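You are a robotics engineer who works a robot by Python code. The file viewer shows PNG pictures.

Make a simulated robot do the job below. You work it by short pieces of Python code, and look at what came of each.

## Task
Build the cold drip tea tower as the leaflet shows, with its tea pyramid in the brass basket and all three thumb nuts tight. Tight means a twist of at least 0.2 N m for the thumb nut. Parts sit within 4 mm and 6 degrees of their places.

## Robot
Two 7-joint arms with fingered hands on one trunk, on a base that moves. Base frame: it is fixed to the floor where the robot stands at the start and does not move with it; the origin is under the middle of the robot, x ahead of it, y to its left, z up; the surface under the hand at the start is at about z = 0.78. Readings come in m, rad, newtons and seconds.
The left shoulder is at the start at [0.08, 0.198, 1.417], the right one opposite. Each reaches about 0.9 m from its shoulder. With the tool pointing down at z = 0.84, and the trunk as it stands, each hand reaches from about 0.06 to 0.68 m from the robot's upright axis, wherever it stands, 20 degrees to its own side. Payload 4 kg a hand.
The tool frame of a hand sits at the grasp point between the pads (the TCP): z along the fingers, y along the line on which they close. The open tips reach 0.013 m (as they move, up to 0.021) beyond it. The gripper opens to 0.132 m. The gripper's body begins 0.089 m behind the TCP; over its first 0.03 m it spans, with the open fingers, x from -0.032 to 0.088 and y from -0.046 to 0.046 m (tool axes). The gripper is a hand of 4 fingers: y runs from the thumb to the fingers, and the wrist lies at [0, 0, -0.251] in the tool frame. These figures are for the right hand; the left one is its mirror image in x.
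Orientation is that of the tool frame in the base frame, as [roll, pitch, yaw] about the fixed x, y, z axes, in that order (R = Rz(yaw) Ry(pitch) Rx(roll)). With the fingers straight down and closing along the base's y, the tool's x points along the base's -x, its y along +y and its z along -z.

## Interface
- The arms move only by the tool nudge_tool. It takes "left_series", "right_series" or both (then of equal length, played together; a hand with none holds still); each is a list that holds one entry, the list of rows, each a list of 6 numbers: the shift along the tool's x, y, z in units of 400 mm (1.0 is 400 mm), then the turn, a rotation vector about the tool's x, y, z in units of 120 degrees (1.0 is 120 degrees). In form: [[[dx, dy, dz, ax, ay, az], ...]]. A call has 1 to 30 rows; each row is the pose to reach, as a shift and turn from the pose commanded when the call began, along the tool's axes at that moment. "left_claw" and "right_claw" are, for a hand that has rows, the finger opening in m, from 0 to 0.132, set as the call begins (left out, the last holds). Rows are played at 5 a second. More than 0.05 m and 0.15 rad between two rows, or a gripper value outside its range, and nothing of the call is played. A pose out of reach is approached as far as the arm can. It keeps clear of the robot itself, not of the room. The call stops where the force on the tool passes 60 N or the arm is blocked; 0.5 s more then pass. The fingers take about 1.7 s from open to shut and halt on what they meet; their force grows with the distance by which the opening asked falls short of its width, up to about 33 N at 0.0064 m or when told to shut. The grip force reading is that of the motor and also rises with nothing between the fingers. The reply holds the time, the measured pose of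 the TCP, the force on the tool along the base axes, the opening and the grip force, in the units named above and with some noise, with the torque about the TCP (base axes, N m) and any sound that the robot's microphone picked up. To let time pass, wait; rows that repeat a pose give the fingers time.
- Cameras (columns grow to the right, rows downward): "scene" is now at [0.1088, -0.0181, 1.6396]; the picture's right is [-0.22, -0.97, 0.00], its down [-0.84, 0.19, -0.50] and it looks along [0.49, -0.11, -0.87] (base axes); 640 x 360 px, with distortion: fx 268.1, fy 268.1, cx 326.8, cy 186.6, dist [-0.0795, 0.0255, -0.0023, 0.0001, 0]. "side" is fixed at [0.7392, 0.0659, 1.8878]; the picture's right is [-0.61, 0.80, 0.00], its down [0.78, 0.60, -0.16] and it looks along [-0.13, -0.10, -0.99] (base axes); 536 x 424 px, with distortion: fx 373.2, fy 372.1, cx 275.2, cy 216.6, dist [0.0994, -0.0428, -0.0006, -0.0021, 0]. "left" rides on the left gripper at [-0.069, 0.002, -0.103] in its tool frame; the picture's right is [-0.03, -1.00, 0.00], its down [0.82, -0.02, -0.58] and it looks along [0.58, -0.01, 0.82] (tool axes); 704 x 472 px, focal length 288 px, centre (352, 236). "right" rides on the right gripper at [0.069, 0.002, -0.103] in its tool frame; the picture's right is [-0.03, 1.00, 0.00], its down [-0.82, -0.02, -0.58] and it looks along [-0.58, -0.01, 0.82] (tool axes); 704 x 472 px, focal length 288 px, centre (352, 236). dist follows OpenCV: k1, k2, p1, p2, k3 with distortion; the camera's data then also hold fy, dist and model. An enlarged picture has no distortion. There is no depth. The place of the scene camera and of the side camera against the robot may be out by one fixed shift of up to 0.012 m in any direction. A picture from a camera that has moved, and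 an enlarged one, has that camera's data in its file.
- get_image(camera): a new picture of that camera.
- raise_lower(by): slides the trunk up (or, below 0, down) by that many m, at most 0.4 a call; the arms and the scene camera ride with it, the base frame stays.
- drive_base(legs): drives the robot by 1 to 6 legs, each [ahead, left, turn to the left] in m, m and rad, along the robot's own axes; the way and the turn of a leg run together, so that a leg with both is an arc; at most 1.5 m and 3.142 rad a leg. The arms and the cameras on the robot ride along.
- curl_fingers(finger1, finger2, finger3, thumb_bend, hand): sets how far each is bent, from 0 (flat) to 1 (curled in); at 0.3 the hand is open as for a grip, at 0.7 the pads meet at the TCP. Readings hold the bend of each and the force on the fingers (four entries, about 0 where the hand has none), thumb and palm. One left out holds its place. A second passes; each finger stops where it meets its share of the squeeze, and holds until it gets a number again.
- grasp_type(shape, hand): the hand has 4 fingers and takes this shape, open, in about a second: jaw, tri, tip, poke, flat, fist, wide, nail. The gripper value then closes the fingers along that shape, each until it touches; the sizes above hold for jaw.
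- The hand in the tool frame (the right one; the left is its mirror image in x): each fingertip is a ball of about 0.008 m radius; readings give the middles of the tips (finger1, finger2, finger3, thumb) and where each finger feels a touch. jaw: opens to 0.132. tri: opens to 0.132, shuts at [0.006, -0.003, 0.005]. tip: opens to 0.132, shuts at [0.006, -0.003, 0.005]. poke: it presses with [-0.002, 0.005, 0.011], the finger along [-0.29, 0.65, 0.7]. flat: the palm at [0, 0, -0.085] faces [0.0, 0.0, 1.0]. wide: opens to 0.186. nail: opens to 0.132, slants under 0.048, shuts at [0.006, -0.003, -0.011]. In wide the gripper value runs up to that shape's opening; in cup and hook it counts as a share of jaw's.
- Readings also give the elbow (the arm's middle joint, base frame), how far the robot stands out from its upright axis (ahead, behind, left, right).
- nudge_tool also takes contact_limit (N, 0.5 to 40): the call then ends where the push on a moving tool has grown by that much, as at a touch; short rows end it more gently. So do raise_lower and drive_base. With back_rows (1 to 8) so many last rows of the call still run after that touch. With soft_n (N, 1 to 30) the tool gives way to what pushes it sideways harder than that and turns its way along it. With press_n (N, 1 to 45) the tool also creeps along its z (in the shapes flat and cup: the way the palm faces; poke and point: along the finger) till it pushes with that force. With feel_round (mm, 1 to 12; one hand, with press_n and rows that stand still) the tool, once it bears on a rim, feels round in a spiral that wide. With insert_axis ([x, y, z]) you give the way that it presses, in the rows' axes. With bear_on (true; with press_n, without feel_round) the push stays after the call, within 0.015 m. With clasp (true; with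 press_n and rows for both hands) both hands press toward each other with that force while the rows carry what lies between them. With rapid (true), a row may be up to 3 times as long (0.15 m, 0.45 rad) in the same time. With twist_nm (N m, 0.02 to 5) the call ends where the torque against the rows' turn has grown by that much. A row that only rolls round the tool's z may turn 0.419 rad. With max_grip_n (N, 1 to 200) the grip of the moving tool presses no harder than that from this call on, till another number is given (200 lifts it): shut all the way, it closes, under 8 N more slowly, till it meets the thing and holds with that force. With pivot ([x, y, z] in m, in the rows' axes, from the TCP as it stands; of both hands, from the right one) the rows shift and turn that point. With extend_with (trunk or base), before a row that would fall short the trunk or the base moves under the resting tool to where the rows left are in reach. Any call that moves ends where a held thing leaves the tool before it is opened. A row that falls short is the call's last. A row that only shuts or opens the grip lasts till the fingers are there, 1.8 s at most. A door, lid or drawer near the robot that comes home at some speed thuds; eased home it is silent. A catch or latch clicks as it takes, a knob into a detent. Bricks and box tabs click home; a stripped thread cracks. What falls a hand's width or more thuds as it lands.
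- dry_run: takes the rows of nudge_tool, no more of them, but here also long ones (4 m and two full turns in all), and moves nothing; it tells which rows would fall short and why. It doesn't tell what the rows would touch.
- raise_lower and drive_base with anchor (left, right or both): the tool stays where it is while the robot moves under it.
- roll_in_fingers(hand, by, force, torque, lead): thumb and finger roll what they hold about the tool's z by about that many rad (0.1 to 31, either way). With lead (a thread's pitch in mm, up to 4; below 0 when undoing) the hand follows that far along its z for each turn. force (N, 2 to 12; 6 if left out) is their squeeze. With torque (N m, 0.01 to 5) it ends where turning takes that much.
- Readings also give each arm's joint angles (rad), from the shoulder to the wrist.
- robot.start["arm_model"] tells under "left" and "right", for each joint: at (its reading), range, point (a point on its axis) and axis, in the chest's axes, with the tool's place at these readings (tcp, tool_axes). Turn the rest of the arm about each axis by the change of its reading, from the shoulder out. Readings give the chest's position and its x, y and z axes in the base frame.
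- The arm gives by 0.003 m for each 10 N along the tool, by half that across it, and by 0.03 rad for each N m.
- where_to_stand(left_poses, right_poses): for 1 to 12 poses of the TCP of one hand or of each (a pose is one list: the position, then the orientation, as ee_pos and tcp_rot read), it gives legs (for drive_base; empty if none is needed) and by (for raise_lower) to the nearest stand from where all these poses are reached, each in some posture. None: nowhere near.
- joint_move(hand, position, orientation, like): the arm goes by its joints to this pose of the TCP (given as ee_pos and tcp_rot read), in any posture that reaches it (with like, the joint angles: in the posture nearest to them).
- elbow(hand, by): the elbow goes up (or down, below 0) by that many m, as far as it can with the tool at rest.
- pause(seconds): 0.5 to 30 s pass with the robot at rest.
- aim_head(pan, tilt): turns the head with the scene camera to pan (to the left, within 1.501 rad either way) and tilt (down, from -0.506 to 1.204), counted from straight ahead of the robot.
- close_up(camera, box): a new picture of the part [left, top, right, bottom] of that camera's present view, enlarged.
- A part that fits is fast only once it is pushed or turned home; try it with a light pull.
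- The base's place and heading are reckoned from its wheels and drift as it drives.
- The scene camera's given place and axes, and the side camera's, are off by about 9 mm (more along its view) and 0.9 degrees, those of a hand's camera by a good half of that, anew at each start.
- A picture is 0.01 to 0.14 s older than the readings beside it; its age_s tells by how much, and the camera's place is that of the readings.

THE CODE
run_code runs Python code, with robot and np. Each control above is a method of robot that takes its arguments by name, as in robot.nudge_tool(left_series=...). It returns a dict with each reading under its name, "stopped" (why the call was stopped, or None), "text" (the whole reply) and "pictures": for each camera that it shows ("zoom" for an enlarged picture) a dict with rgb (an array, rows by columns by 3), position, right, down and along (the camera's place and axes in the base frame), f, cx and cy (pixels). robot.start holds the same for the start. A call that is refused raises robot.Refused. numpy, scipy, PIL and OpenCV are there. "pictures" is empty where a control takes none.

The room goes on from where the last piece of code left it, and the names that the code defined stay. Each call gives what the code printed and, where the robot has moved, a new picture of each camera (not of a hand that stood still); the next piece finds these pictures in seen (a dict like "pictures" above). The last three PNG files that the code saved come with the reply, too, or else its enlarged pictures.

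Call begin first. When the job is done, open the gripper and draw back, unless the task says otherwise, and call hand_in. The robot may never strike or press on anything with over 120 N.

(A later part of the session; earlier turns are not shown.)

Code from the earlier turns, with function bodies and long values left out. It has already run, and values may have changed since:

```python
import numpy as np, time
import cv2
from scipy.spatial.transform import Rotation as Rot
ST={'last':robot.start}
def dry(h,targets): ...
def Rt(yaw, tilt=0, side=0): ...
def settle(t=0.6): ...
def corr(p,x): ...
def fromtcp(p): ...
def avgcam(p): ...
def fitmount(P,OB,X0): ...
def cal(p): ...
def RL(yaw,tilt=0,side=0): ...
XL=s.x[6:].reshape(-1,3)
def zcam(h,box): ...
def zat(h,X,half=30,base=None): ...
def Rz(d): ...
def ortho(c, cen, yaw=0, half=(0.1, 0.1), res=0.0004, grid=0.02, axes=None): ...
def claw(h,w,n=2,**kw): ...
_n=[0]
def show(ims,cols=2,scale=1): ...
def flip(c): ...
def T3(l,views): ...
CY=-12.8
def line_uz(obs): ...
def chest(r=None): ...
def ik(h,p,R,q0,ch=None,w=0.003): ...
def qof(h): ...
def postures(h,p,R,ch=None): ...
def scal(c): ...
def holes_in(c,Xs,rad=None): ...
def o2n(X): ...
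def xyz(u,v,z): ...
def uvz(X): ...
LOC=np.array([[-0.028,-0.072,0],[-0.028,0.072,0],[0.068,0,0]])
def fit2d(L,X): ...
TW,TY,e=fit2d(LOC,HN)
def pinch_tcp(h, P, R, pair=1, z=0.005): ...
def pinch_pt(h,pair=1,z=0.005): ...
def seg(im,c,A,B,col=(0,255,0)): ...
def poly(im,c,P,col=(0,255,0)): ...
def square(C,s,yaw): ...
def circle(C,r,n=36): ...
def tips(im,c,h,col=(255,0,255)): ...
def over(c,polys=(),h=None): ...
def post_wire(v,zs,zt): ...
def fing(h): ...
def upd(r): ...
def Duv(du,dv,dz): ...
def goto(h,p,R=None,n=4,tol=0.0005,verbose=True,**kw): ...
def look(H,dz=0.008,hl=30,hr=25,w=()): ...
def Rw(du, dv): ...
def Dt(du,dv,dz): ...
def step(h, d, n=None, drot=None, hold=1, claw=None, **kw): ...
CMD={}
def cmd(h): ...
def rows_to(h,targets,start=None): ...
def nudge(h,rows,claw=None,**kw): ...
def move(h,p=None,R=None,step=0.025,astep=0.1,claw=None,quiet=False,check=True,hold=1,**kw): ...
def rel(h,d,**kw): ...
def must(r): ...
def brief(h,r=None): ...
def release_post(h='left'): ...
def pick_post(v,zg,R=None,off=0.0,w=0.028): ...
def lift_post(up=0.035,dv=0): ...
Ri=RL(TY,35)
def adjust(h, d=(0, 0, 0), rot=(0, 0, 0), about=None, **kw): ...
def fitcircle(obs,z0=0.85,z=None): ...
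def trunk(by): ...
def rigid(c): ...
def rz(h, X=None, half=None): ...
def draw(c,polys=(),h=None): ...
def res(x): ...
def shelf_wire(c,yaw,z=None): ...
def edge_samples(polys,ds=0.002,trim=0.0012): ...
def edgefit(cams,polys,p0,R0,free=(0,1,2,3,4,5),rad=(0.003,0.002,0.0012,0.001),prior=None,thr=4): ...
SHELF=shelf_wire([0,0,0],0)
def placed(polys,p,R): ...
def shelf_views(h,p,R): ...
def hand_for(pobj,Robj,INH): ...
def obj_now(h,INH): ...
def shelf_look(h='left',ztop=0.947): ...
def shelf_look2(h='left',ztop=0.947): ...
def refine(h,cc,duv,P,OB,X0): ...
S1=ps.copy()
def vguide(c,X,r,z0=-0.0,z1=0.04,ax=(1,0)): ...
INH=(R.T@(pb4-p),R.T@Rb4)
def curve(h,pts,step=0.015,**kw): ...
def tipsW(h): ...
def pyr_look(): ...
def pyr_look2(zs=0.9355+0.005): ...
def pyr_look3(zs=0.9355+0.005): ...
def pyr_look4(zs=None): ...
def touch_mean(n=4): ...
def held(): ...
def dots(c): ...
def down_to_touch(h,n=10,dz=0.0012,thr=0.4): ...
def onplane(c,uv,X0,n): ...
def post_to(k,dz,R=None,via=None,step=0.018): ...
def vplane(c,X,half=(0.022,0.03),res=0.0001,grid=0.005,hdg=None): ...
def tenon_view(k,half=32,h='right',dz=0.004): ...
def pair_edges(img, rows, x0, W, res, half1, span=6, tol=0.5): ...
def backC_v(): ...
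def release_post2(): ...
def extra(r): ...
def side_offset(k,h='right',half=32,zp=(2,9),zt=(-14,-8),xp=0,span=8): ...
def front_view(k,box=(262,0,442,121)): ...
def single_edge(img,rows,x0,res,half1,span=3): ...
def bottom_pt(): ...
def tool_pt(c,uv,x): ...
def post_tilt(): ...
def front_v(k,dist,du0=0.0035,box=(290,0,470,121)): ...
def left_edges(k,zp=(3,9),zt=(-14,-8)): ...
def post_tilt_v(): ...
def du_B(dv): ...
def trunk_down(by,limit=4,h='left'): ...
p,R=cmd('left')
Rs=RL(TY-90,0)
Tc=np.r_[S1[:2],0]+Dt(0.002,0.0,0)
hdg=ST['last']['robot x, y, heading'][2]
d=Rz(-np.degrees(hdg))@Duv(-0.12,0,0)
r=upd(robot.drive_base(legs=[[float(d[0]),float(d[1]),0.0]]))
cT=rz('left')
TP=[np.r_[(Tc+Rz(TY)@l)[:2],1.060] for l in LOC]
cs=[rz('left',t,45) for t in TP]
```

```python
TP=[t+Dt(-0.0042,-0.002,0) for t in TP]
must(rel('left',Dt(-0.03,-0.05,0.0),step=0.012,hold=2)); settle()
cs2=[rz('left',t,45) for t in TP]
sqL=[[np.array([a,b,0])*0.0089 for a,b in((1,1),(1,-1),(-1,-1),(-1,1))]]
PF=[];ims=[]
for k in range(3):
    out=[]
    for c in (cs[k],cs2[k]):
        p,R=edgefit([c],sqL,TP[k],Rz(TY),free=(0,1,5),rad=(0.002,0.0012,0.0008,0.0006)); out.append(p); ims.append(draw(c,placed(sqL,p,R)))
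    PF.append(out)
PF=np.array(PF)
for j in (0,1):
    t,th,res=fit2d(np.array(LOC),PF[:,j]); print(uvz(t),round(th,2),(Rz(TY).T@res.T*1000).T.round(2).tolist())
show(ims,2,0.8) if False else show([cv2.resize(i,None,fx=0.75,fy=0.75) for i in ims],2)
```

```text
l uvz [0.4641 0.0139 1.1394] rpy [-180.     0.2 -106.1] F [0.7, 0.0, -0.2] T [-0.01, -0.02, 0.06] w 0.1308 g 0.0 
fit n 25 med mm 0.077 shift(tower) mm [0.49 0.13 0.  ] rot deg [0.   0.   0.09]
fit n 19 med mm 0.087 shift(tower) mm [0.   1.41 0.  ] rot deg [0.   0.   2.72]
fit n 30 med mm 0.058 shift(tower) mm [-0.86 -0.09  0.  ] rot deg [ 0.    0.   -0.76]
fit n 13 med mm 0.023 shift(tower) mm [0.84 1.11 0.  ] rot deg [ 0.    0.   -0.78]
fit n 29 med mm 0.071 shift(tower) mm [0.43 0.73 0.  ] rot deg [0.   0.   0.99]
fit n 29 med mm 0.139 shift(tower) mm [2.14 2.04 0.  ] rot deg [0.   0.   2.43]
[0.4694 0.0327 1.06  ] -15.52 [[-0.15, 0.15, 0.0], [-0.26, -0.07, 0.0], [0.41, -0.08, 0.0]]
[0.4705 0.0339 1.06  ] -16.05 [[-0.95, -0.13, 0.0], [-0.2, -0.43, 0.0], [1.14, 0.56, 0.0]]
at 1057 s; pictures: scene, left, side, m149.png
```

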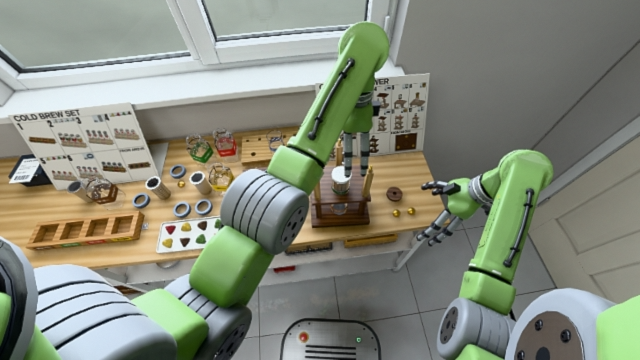

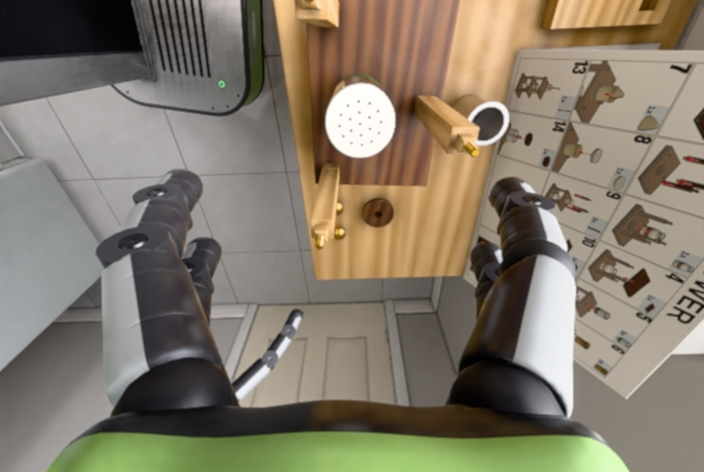

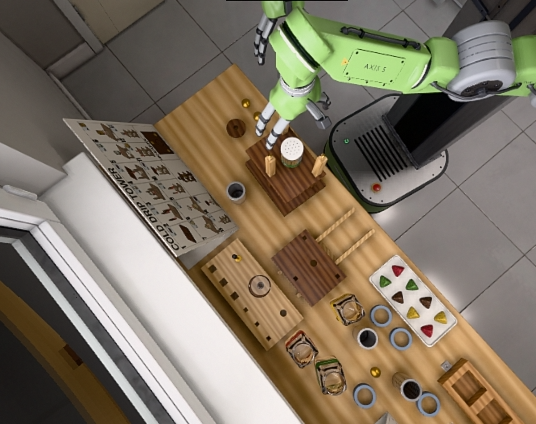

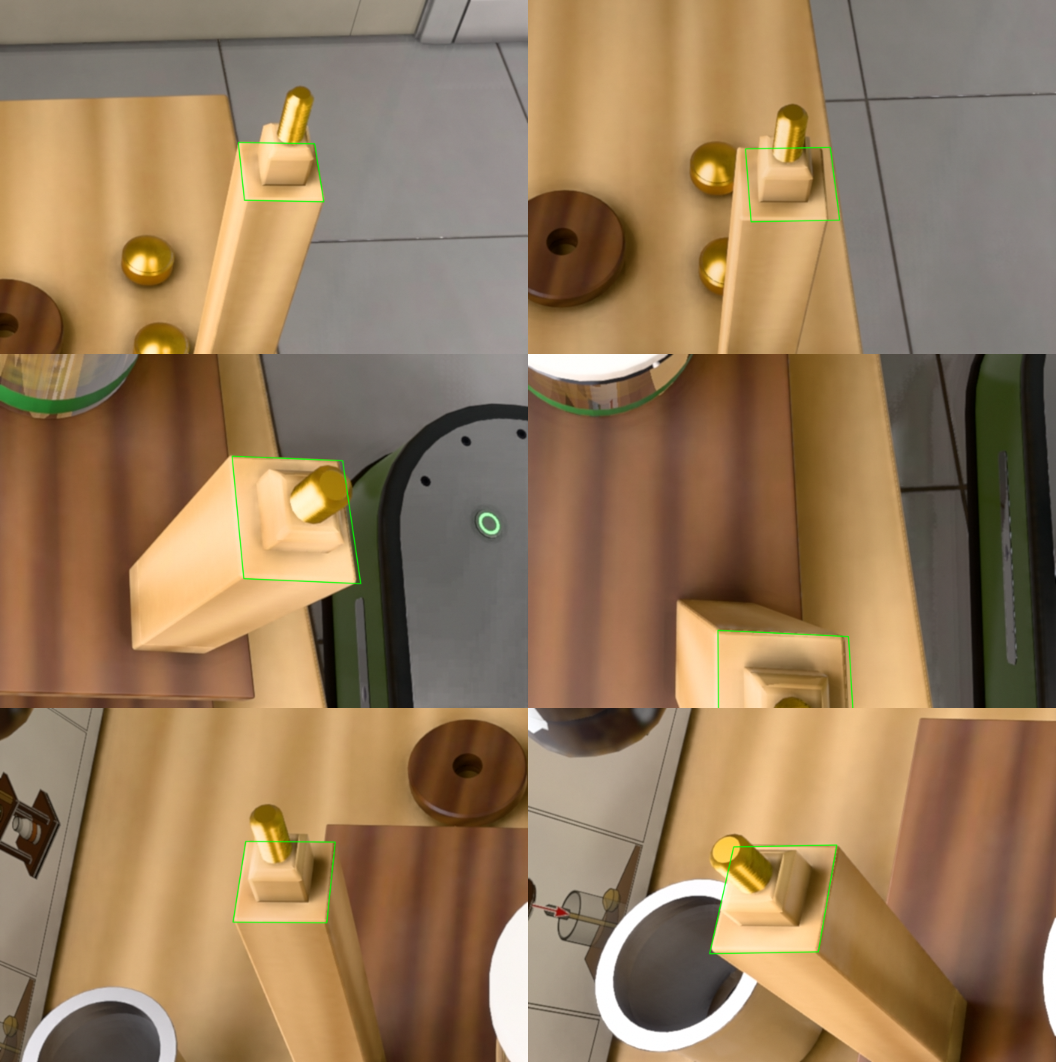

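```python
T2=xyz(0.4700,0.0331,1.060); TY2=-15.6
SC=o2n(XL[10])+Duv(-0.002,-0.001,0); SY=-13.0
Rk=RL(SY-90,0)
must(curve('left',[(xyz(0.55,0.12,1.14),Rs),(xyz(0.60,0.26,1.10),Rk),(xyz(0.61,0.275,0.93),Rk)],step=0.022))
upd(robot.grasp_type(shape='wide',hand='left')); claw('left',0.165,3); settle()
cs=[rz('left'),rz('left',SC+Dt(0.02,-0.04,0),110)]
ps,Rs2=edgefit(cs[:1],SHELF,SC,Rz(SY),free=(0,1,2,5),rad=(0.005,0.003,0.002,0.0012))
print(uvz(ps),np.degrees(Rot.from_matrix(Rs2).as_euler('xyz')))
show([draw(c,placed(SHELF,ps,Rs2)) for c in cs],2)
```

```text
l uvz [0.611  0.2748 0.9287] rpy [ 179.7    0.2 -103. ] F [-0.3, -0.3, 0.4] T [0.0, 0.05, 0.0] w 0.1308 g 0.0 
fit n 151 med mm 0.01 shift(tower) mm [0.74 0.52 0.96] rot deg [0.   0.   0.67]
[0.5952 0.2873 0.8074] [  0.       0.     -12.3298]
at 1066 s; pictures: scene, left, side, m150.png
```

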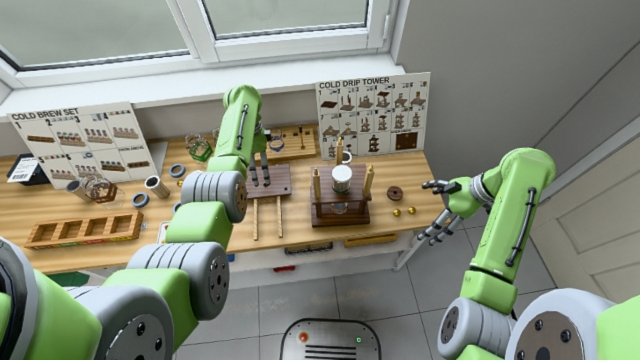

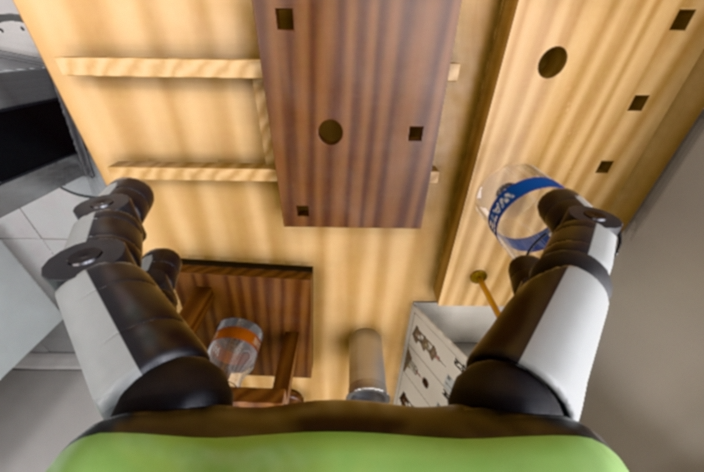

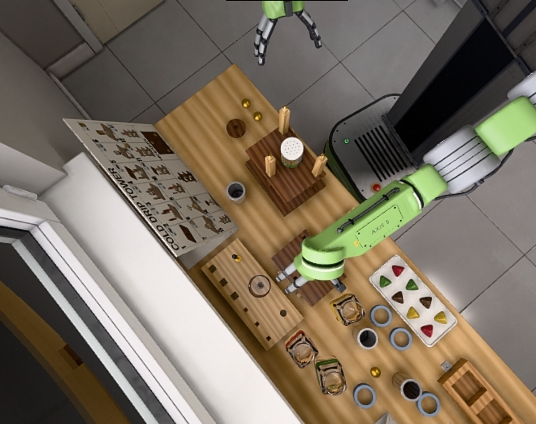

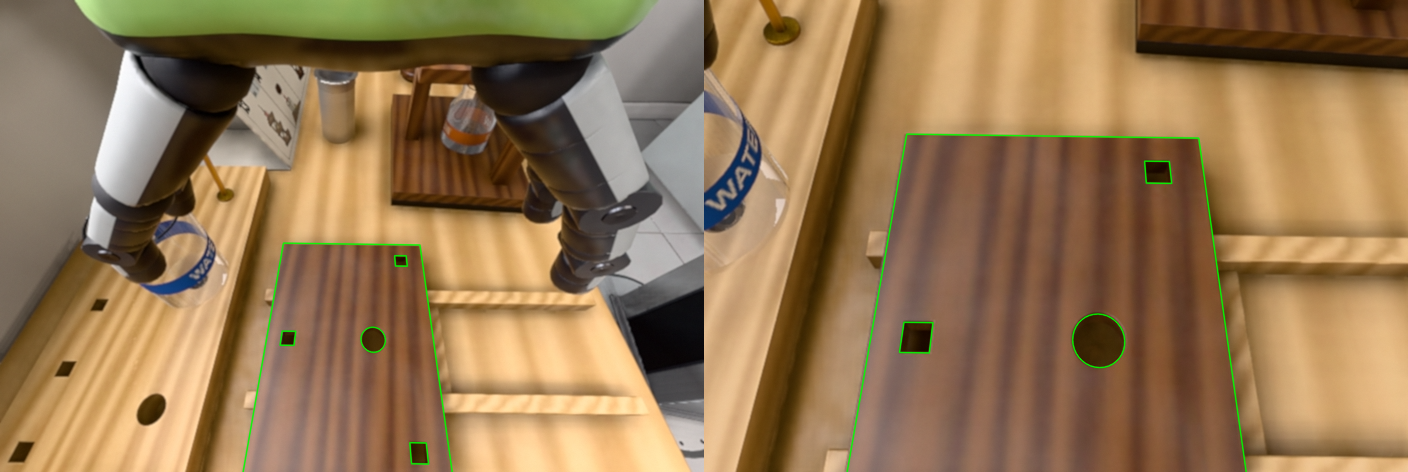

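```python
SP,SR=ps,Rs2; SY=-12.33; Rk=RL(SY-90,0)
Gs=SP+SR@np.array([0.0185,0,0])
claw('left',0.142,3)
must(move('left',np.r_[Gs[:2],0.835],Rk,step=0.012,contact_limit=5,hold=2)); fing('left')
c=rz('left',SP+SR@np.array([-0.055,0,-0.012]),70)
ps,Rs2=edgefit([rz('left')],SHELF,SP,SR,free=(0,1,2,5),rad=(0.003,0.002,0.0012))
show([draw(rz('left'),placed(SHELF,ps,Rs2)),c['rgb']],2); print(uvz(ps))
```

```text
Traceback (most recent call last):
  File "code175", line 4, in <module>
    must(move('left',np.r_[Gs[:2],0.835],Rk,step=0.012,contact_limit=5,hold=2)); fing('left')
         ~~~~^^^^^^^^^^^^^^^^^^^^^^^^^^^^^^^^^^^^^^^^^^^^^^^^^^^^^^^^^^^^^^^^^
  File "code36", line 25, in move
    if 'every row is in reach' not in d: raise RuntimeError(d)
                                         ^^^^^^^^^^^^^^^^^^^^^
RuntimeError: left hand would fall short: row 8, 9 (row 8: the arm is stretched; short by 0.013 m and 0.0 rad; the last pose is in reach with the trunk moved by -0.15 m; with extend_with the robot looks for a place from which the rows are in reach)
at 1067 s; pictures: scene, left, side
```

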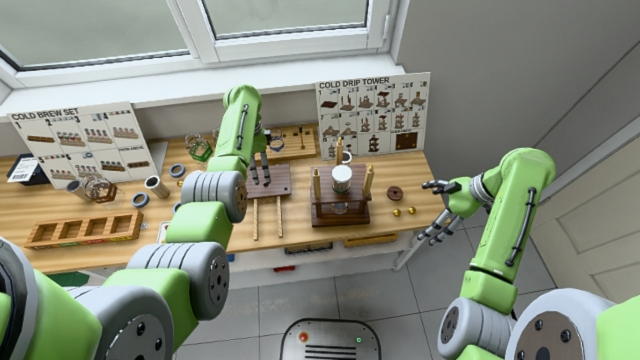

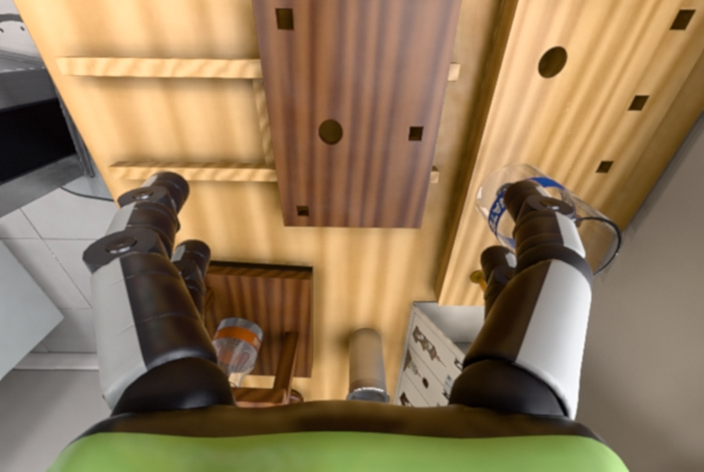

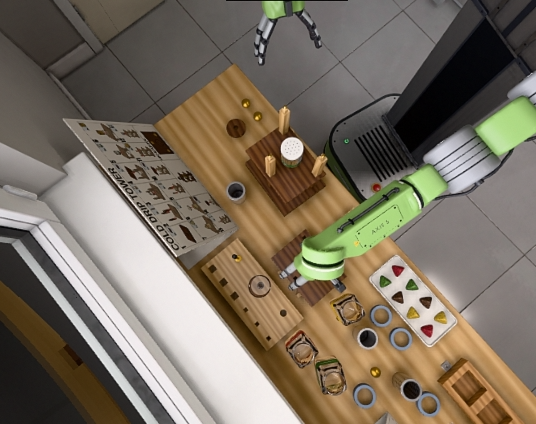

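```python
must(move('left',np.r_[Gs[:2],0.945],Rk,step=0.012,hold=1))
must(rel('right',Duv(0.0,-0.02,0.06),step=0.015))
r=upd(robot.raise_lower(by=-0.11,contact_limit=6)); CMD.clear(); print(r['stopped'],r['chest position']); brief('left'); fing('left')
c=rz('left',SP+SR@np.array([-0.055,0,-0.012]),70)
ps,Rs2=edgefit([rz('left')],SHELF,SP,SR,free=(0,1,2,5),rad=(0.003,0.002,0.0012))
show([draw(rz('left'),placed(SHELF,ps,Rs2)),c['rgb']],2); print(uvz(ps))
```

```text
l uvz [0.6134 0.2869 0.9463] rpy [ 179.8   -0.2 -102.2] F [-0.3, 0.5, 0.2] T [-0.02, 0.02, 0.02] w 0.1409 g 0.1 
r uvz [ 0.3153 -0.1906  1.0788] rpy [-179.9   24.9 -124.7] F [0.0, -0.5, 0.1] T [-0.01, -0.01, -0.03] w 0.1317 g 0.1 
None [-0.0244, 0.1482, 1.315]
l uvz [0.614  0.2869 0.8343] rpy [ 179.8   -0.1 -102.2] F [-0.4, 0.0, 1.0] T [0.03, 0.02, 0.01] w 0.1409 g 0.1 
   w 0.1409 g 0.1 ff [0.1, 0.1, 0.1, 0.0, 0.0, 0.0] tips [[-0.0178, 0.0792, 0.0026], [0.0184, 0.0786, 0.0028], [0.019, -0.0785, 0.0029], [-0.0185, -0.0778, 0.0024]] []
fit n 153 med mm 0.022 shift(tower) mm [ 1.17  0.89 -1.65] rot deg [0.   0.   0.01]
[0.5964 0.2881 0.8058]
at 1077 s; pictures: scene, right, left, side, m151.png
```

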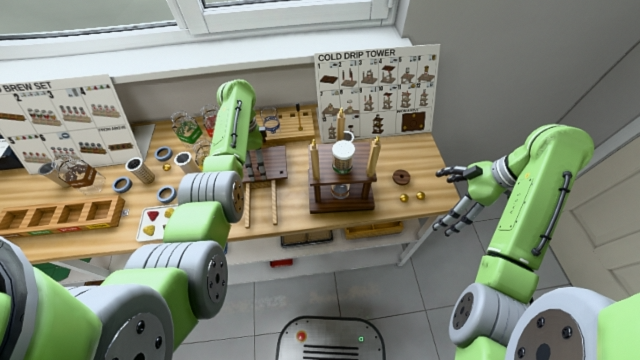

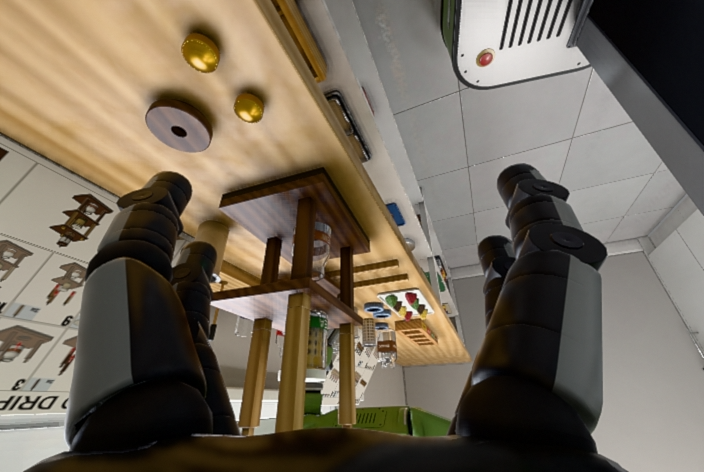

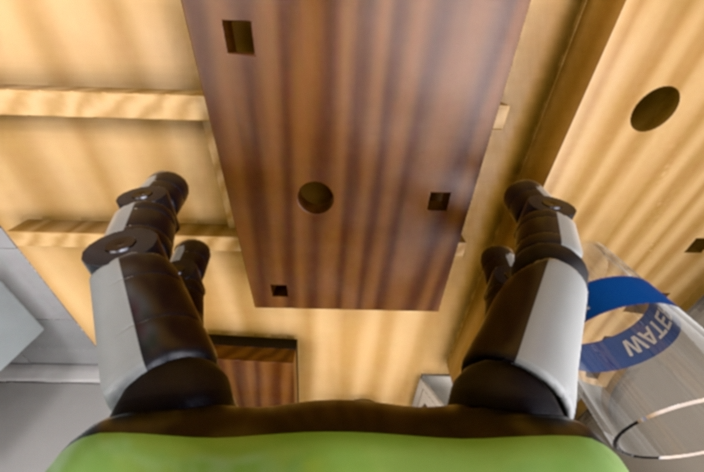

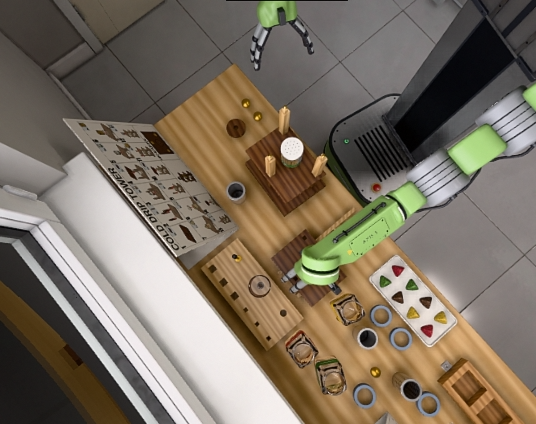

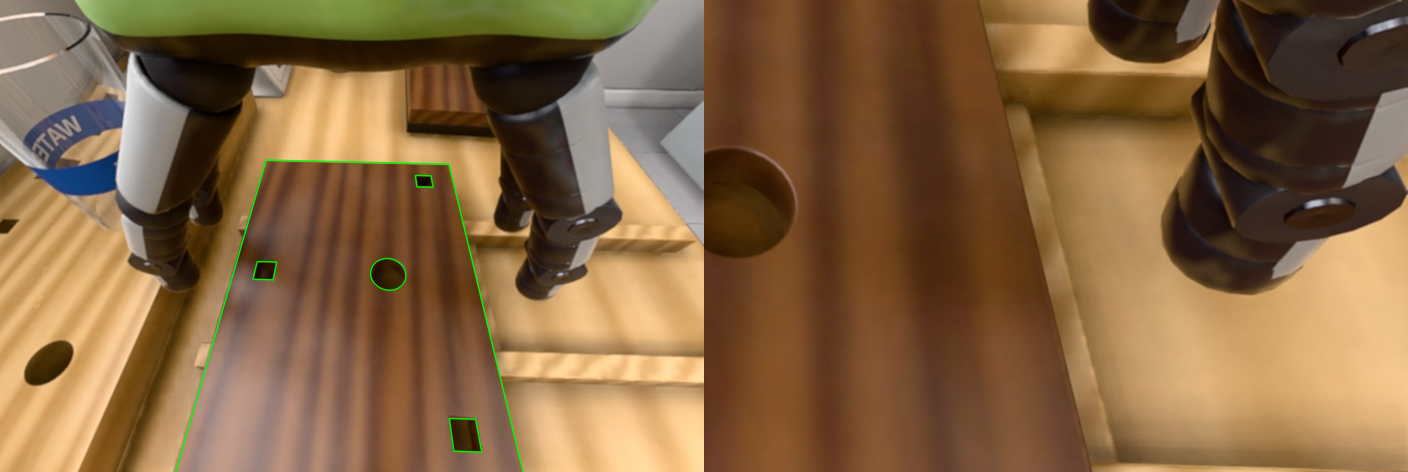

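```python
Gs=ps+Rs2@np.array([0.0185,0,0])
must(move('left',np.r_[Gs[:2],0.8042],Rk,step=0.006,contact_limit=5,hold=2)); fing('left')
claw('left',0.115,5,max_grip_n=26); settle(); fing('left'); brief('left')
a=rz('left')
must(rel('left',[0,0,0.015],step=0.004,hold=2)); settle(); fing('left')
p,R=cmd('left'); c=rz('left')
po,Ro_=edgefit([c],SHELF,ps+[0,0,0.015],Rs2,rad=(0.003,0.002,0.0012,0.001))
INH=(R.T@(po-p),R.T@Ro_); print(INH[0],np.degrees(Rot.from_matrix(Ro_).as_euler('xyz')))
show([a['rgb'],draw(c,placed(SHELF,po,Ro_))],2)
```

```text
l uvz [0.6149 0.2882 0.8059] rpy [-179.9   -0.3 -102.1] F [-0.8, -0.6, -0.8] T [0.02, -0.03, -0.01] w 0.1409 g 0.1 
   w 0.1409 g 0.1 ff [0.0, 0.1, 0.0, 0.0, 0.0, 0.0] tips [[-0.0178, 0.0792, 0.0026], [0.0184, 0.0786, 0.0028], [0.019, -0.0785, 0.0029], [-0.0185, -0.0778, 0.0024]] []
   w 0.1273 g 26.5 ff [25.3, 25.5, 27.6, 0.0, 23.5, 0.0] tips [[-0.0179, 0.0699, 0.0044], [0.0176, 0.0707, 0.0045], [0.0181, -0.0731, 0.0055], [-0.0187, -0.0746, 0.0044]] [('left_touch', [[-0.0183, 0.0657, -0.0001], [0.0174, 0.066, 0.001], [0.0182, -0.068, -0.0008], [-0.0178, -0.0686, -0.0019]])]
l uvz [0.6143 0.2885 0.8073] rpy [-179.9    0.1 -102.2] F [-0.7, -0.2, 1.5] T [0.08, -0.01, 0.0] w 0.1273 g 26.5 
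l uvz [0.6142 0.2877 0.8208] rpy [-179.9   -0.2 -102.2] F [-0.2, 0.4, -2.2] T [-0.03, -0.01, 0.01] w 0.1262 g 26.1 
   w 0.1262 g 26.3 ff [26.6, 26.6, 26.7, 0.1, 26.5, 0.1] tips [[-0.0182, 0.0713, 0.0055], [0.0176, 0.0707, 0.0045], [0.0181, -0.0731, 0.0055], [-0.0177, -0.073, 0.0048]] [('left_touch', [[-0.0183, 0.0653, 0.0012], [0.0183, 0.0663, 0.0013], [0.0182, -0.0687, 0.0002], [-0.0174, -0.0682, -0.0004]])]
fit n 151 med mm 0.152 shift(tower) mm [ 0.62 -0.91 -0.18] rot deg [-0.23  0.13 -0.11]
[ 0.0008  0.0177 -0.0006] [ -0.2211   0.1431 -12.4314]
at 1083 s; pictures: scene, left, side, m152.png
```

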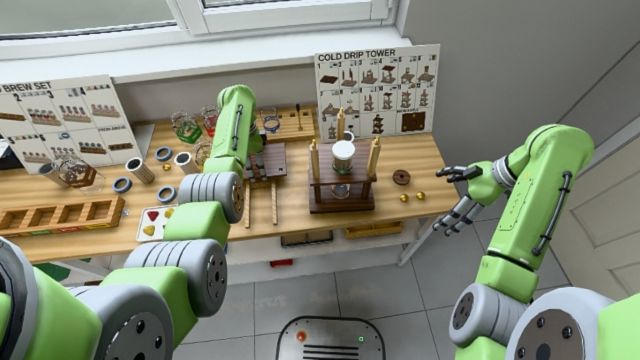

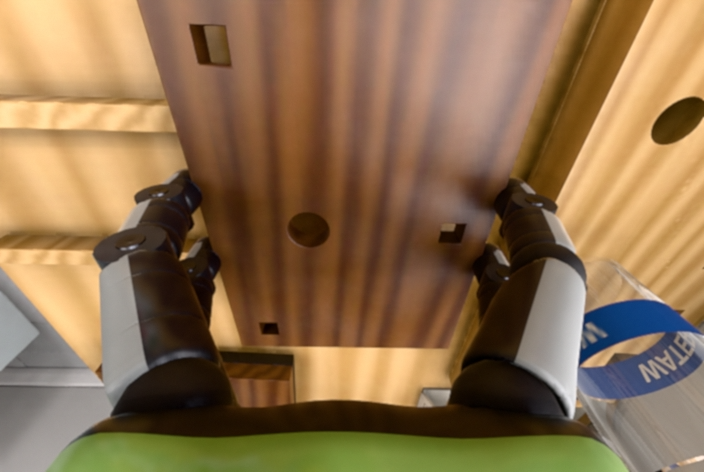

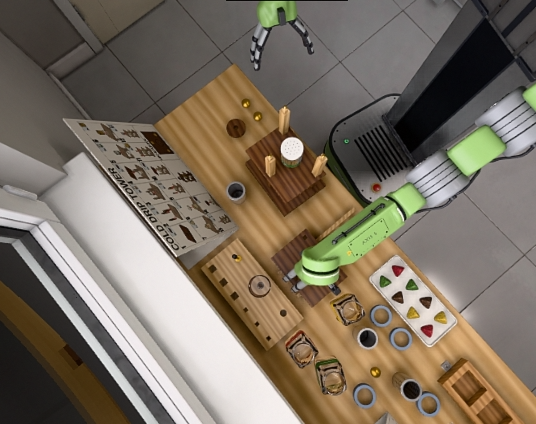

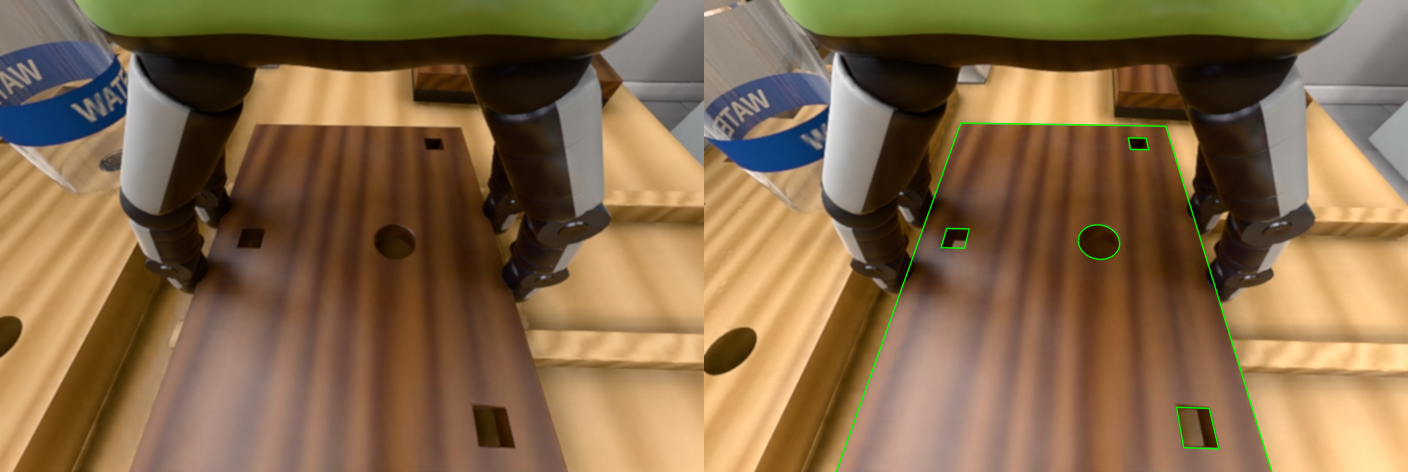

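```python
must(rel('left',Duv(0,-0.012,0.02),step=0.01,quiet=True))
r=upd(robot.raise_lower(by=0.105)); CMD.clear(); print(r['stopped'],r['chest position'],r['trunk travel left (down, up)'])
RT2=Rz(TY2)
def shelf_at(dz): return hand_for(T2+[0,0,dz],RT2,INH)
p1,R1=shelf_at(0.055)
p0,R0=cmd('left')
must(curve('left',[(np.r_[p0[:2],1.06],R0),(xyz(0.60,0.25,1.12),R0),(xyz(0.56,0.12,1.118),R1),(p1,R1)],step=0.015)); fing('left')
must(curve('right',[(xyz(0.40,-0.21,1.08),Rt(CY+75,25)),(xyz(0.49,-0.20,1.06),Rt(CY+86,28))],step=0.02)); settle()
p,R=cmd('left'); c=rz('left'); po,Ro_=edgefit([c],SHELF,*obj_now('left',INH),rad=(0.002,0.0012,0.001)); INH=(R.T@(po-p),R.T@Ro_)
print(INH[0],np.degrees(Rot.from_matrix(Ro_).as_euler('xyz')))
show([draw(c,placed(SHELF,po,Ro_)),rz('right')['rgb'],rz('right',T2+[0,0,0.03],70)['rgb']],2)
```

```text
None [-0.0231, 0.1491, 1.4173] [-0.828, 0.012]
l uvz [0.486  0.0359 1.1155] rpy [-179.9    0.2 -105.7] F [-0.4, -0.2, -1.7] T [0.0, -0.01, -0.01] w 0.1266 g 26.1 
   w 0.1266 g 26.1 ff [25.1, 28.1, 27.3, 0.0, 25.8, 0.0] tips [[-0.0184, 0.0715, 0.0051], [0.0173, 0.0717, 0.0051], [0.0178, -0.072, 0.0047], [-0.0183, -0.0719, 0.0051]] [('left_touch', [[-0.0191, 0.0667, -0.0003], [0.0176, 0.0663, -0.0004], [0.0184, -0.067, -0.0001], [-0.0184, -0.0665, -0.0006]])]
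r uvz [ 0.4911 -0.1995  1.0606] rpy [-180.    27.7 -106.7] F [-0.9, -0.8, 0.5] T [-0.01, -0.01, 0.0] w 0.1317 g 0.0 
fit n 150 med mm 0.17 shift(tower) mm [-0.85 -0.09 -0.25] rot deg [-0.39  0.25  0.11]
[ 0.0009  0.0186 -0.0003] [ -0.3614   0.2837 -15.5719]
at 1097 s; pictures: scene, right, left, side, m153.png
```

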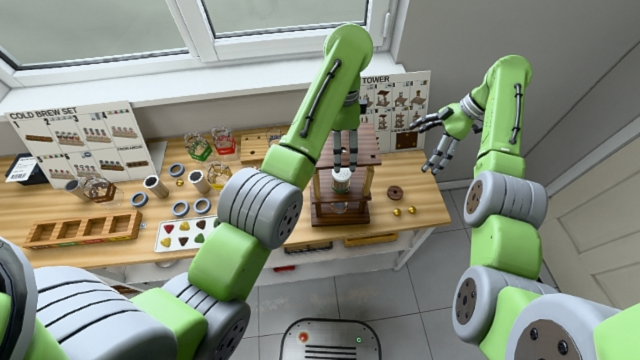

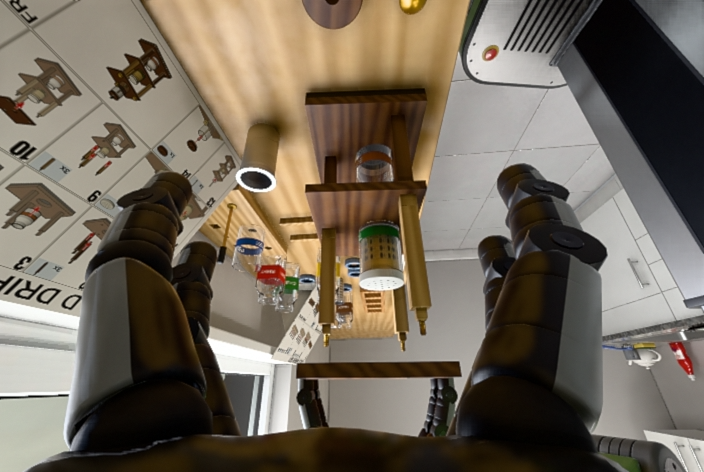

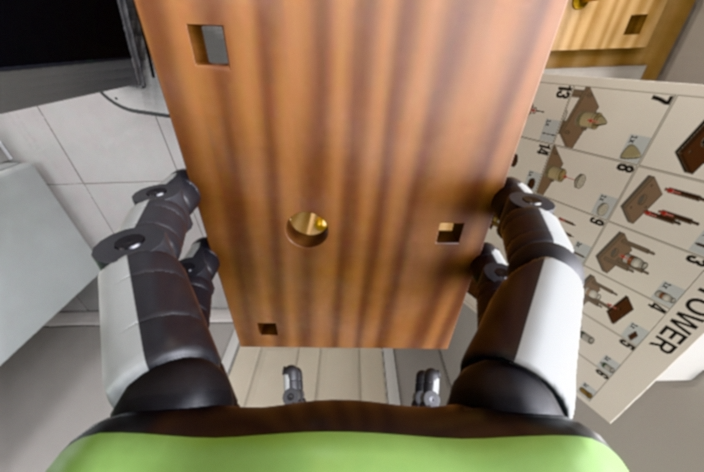

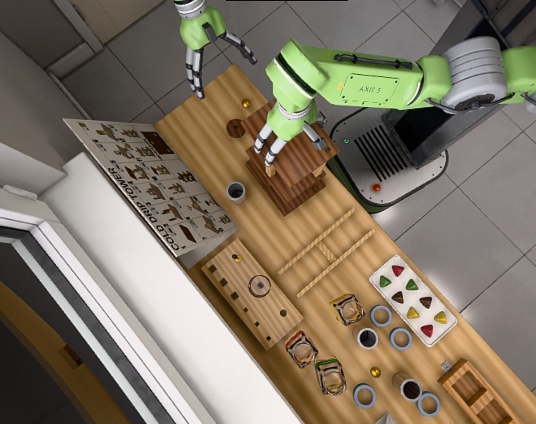

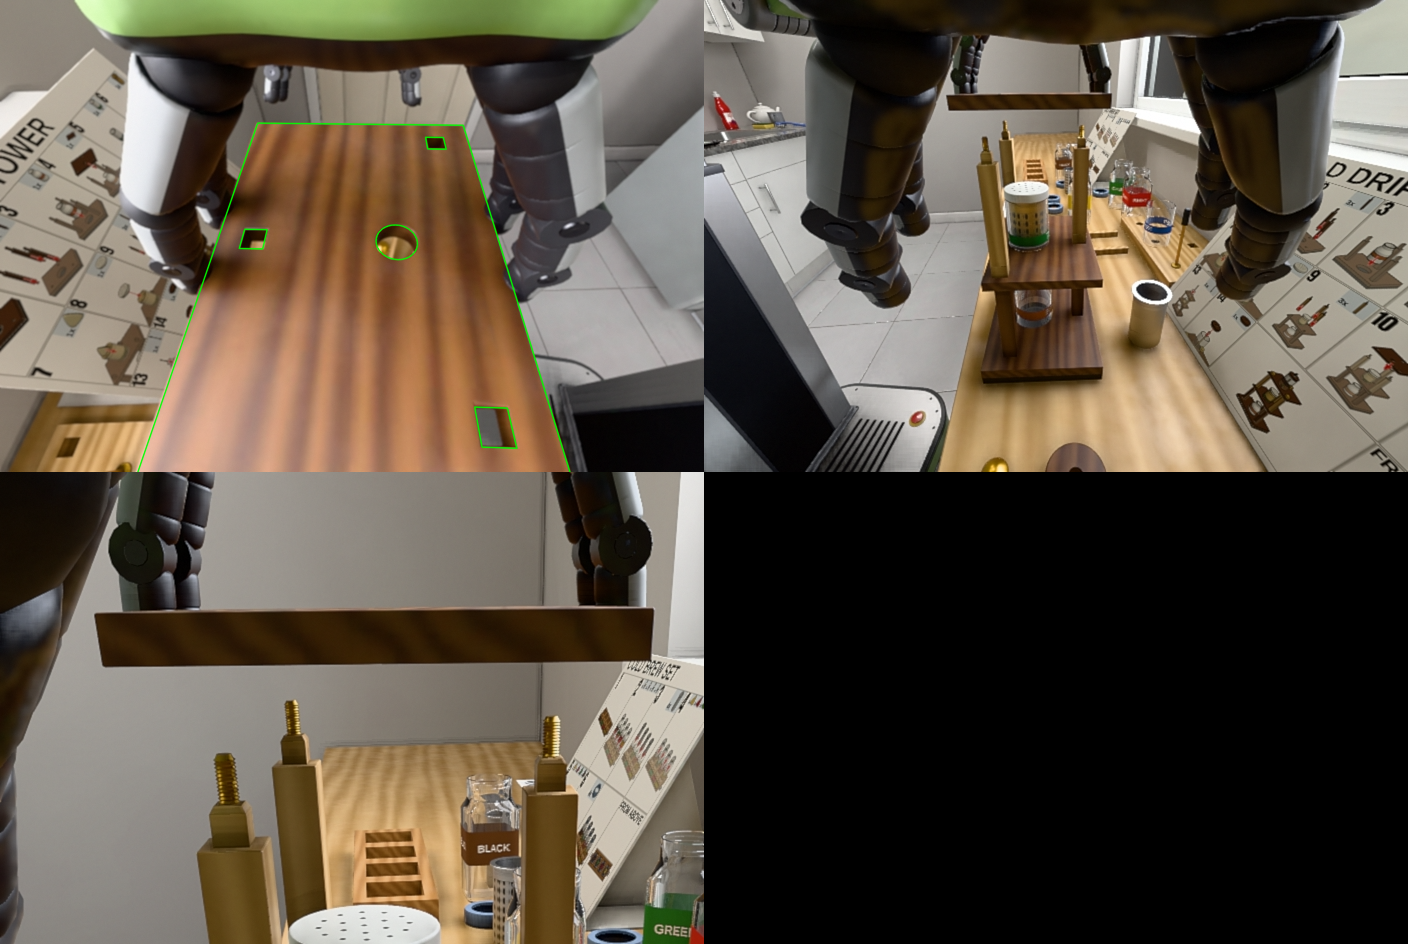

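```python
must(move('left',*shelf_at(0.041),step=0.004,hold=2,contact_limit=4)); settle()
def holes_look(zs=1.085):
    ps,Rs_=obj_now('left',INH); ims=[]
    for k,hf in((1,40),(2,28),(0,22)):
        c=rz('left',ps+Rs_@LOC[k],hf)
        ims.append(draw(c,[circle(np.r_[(ps+Rs_@LOC[k])[:2],zs],0.002,16)]))
    return ims
ims=holes_look()
c=rz('right',T2+[0,0,0.025],60); ps,Rs_=obj_now('left',INH)
show(ims+[c['rgb']],2)
```

```text
l uvz [0.4869 0.0326 1.0999] rpy [-179.4    0.6 -105.6] F [0.8, -0.5, -2.2] T [0.01, -0.01, 0.0] w 0.1265 g 25.8
at 1099 s; pictures: scene, left, side, m154.png
```

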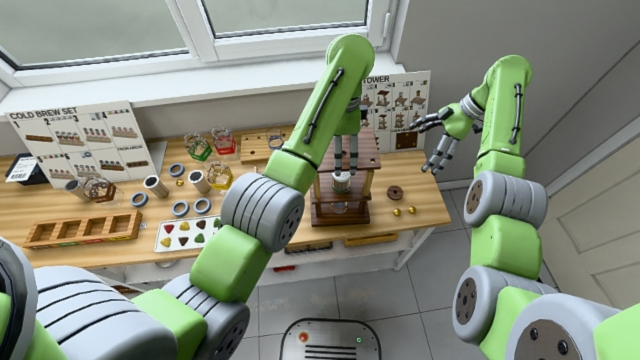

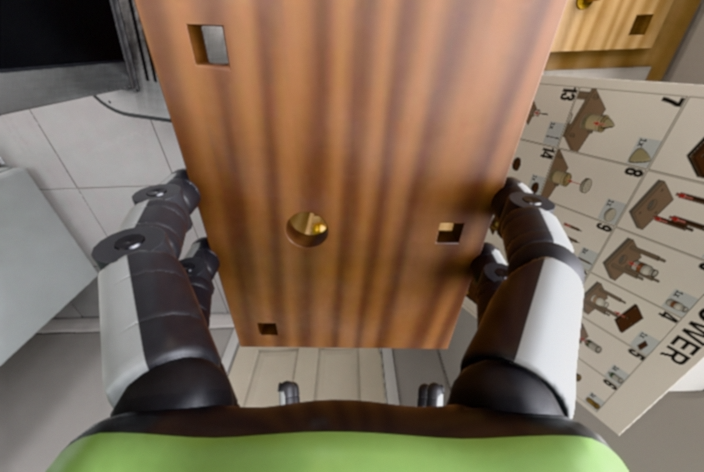

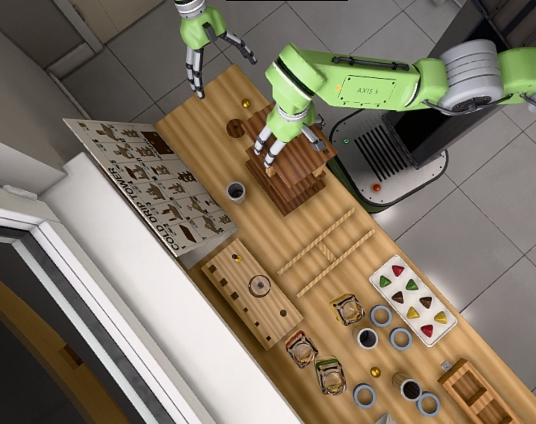

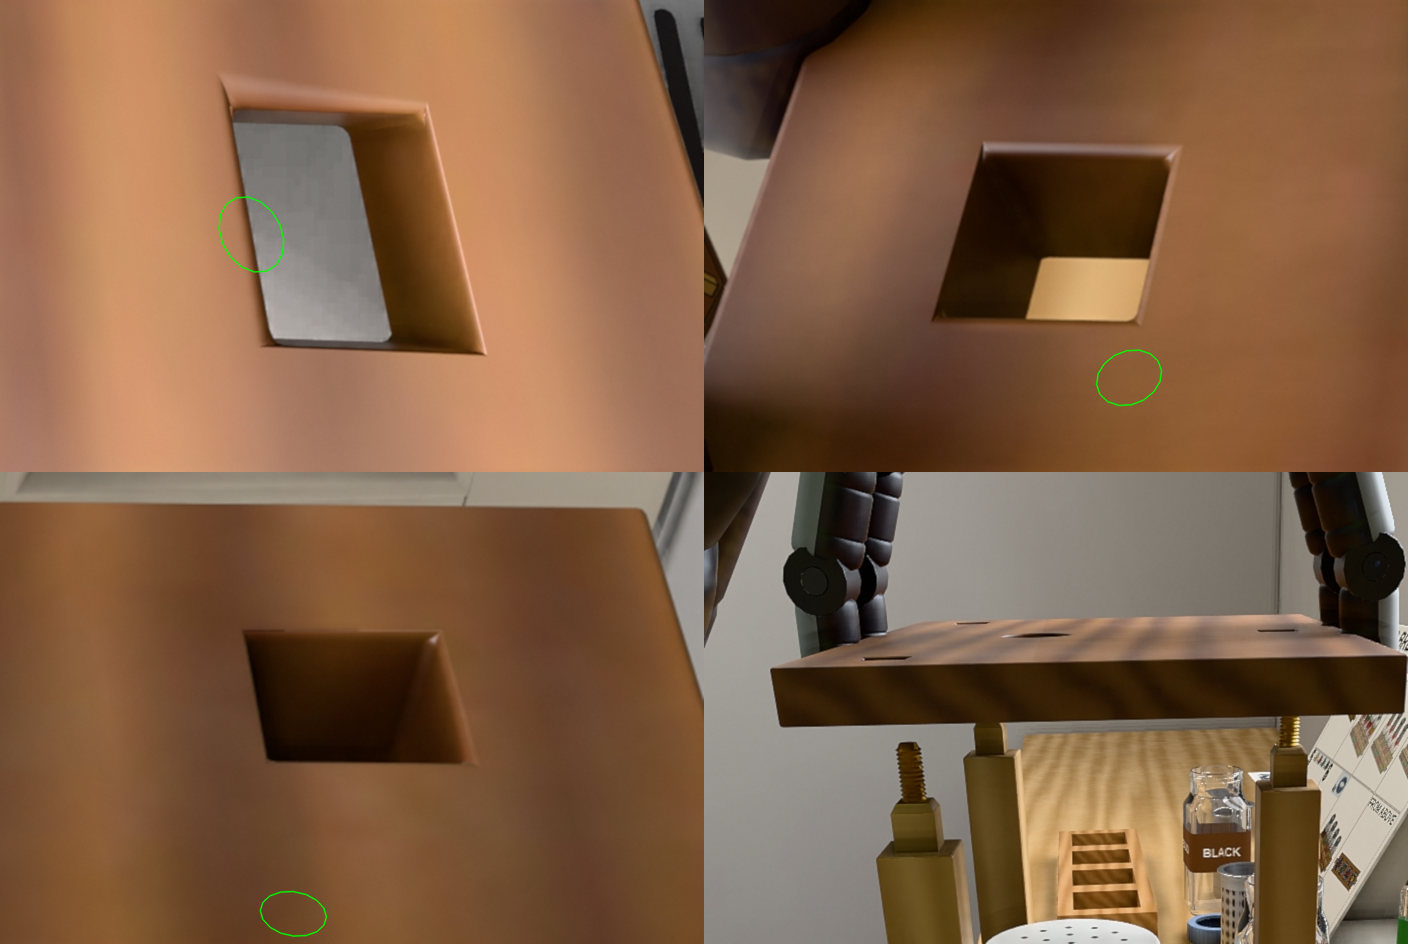

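```python
def stud_side(ks=(0,1,2),zc=1.085):
    ims=[]
    for k in ks:
        X=T2+RT2@LOC[k]; X[2]=zc; c=rz('right',X,36); o,left,ang=vplane(c,X,half=(0.035,0.018),res=0.00008,grid=0.002); ims.append(o); print(k,'view',round(ang,1))
    return ims
show(stud_side(),3)
```

```text
0 view 101.4
1 view 97.7
2 view 83.4
at 1099 s; pictures: m155.png
```

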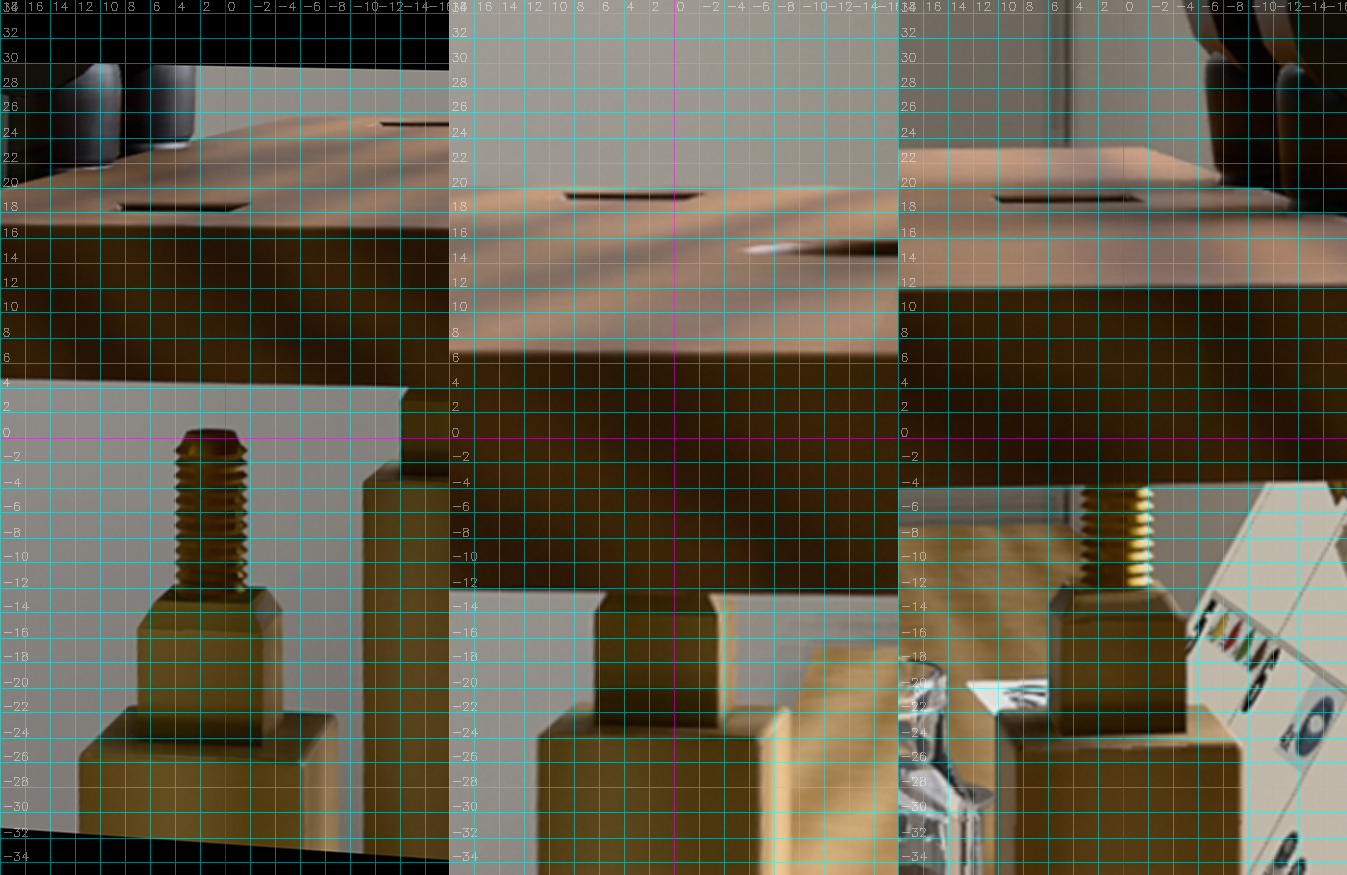

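```python
adjust('left',(3,4,0))
ims=holes_look(); ims2=stud_side()
print(uvz(obj_now('left',INH)[0]))
import inspect
show(ims,3)
from PIL import Image
Image.fromarray(np.vstack([np.array(i) for i in ims2])).save('side.png')
```

```text
l uvz [0.4892 0.0365 1.1017] rpy [-179.4    0.7 -105.6] F [0.0, 0.1, -3.0] T [-0.02, -0.04, 0.02] w 0.1265 g 25.9 
0 view 101.4
1 view 97.7
2 view 83.4
[0.4721 0.0368 1.101 ]
at 1100 s; pictures: scene, left, side
```

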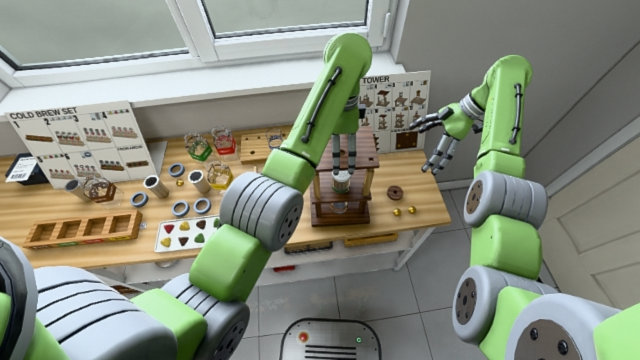

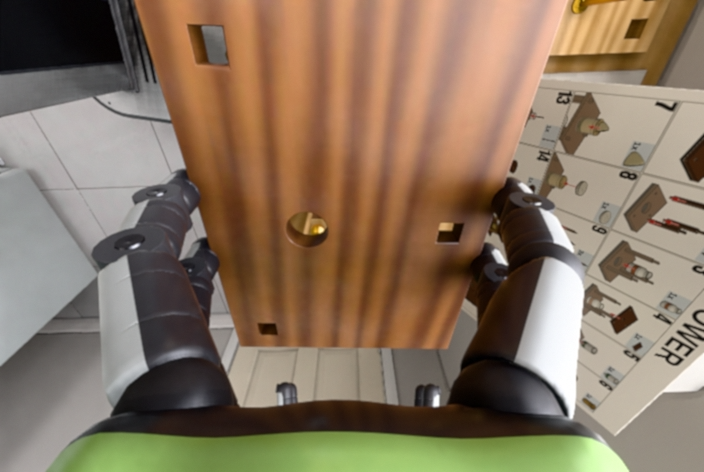

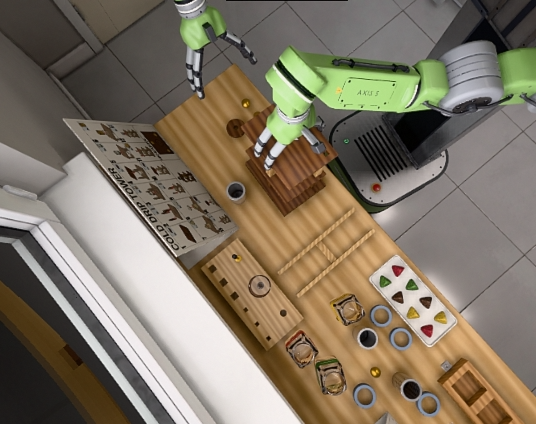

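```python
import os
print(os.getcwd(), sorted(os.listdir('.'))[-8:], _n)
show(ims,3); show(ims2,1)
```

```text
/workdir/runs/start0 ['m153.png', 'm154.png', 'm155.png', 'm156.png', 'now.json', 'pics', 'printed.txt', 'side.png'] [156]
at 1100 s; pictures: none, as the robot has not moved
```

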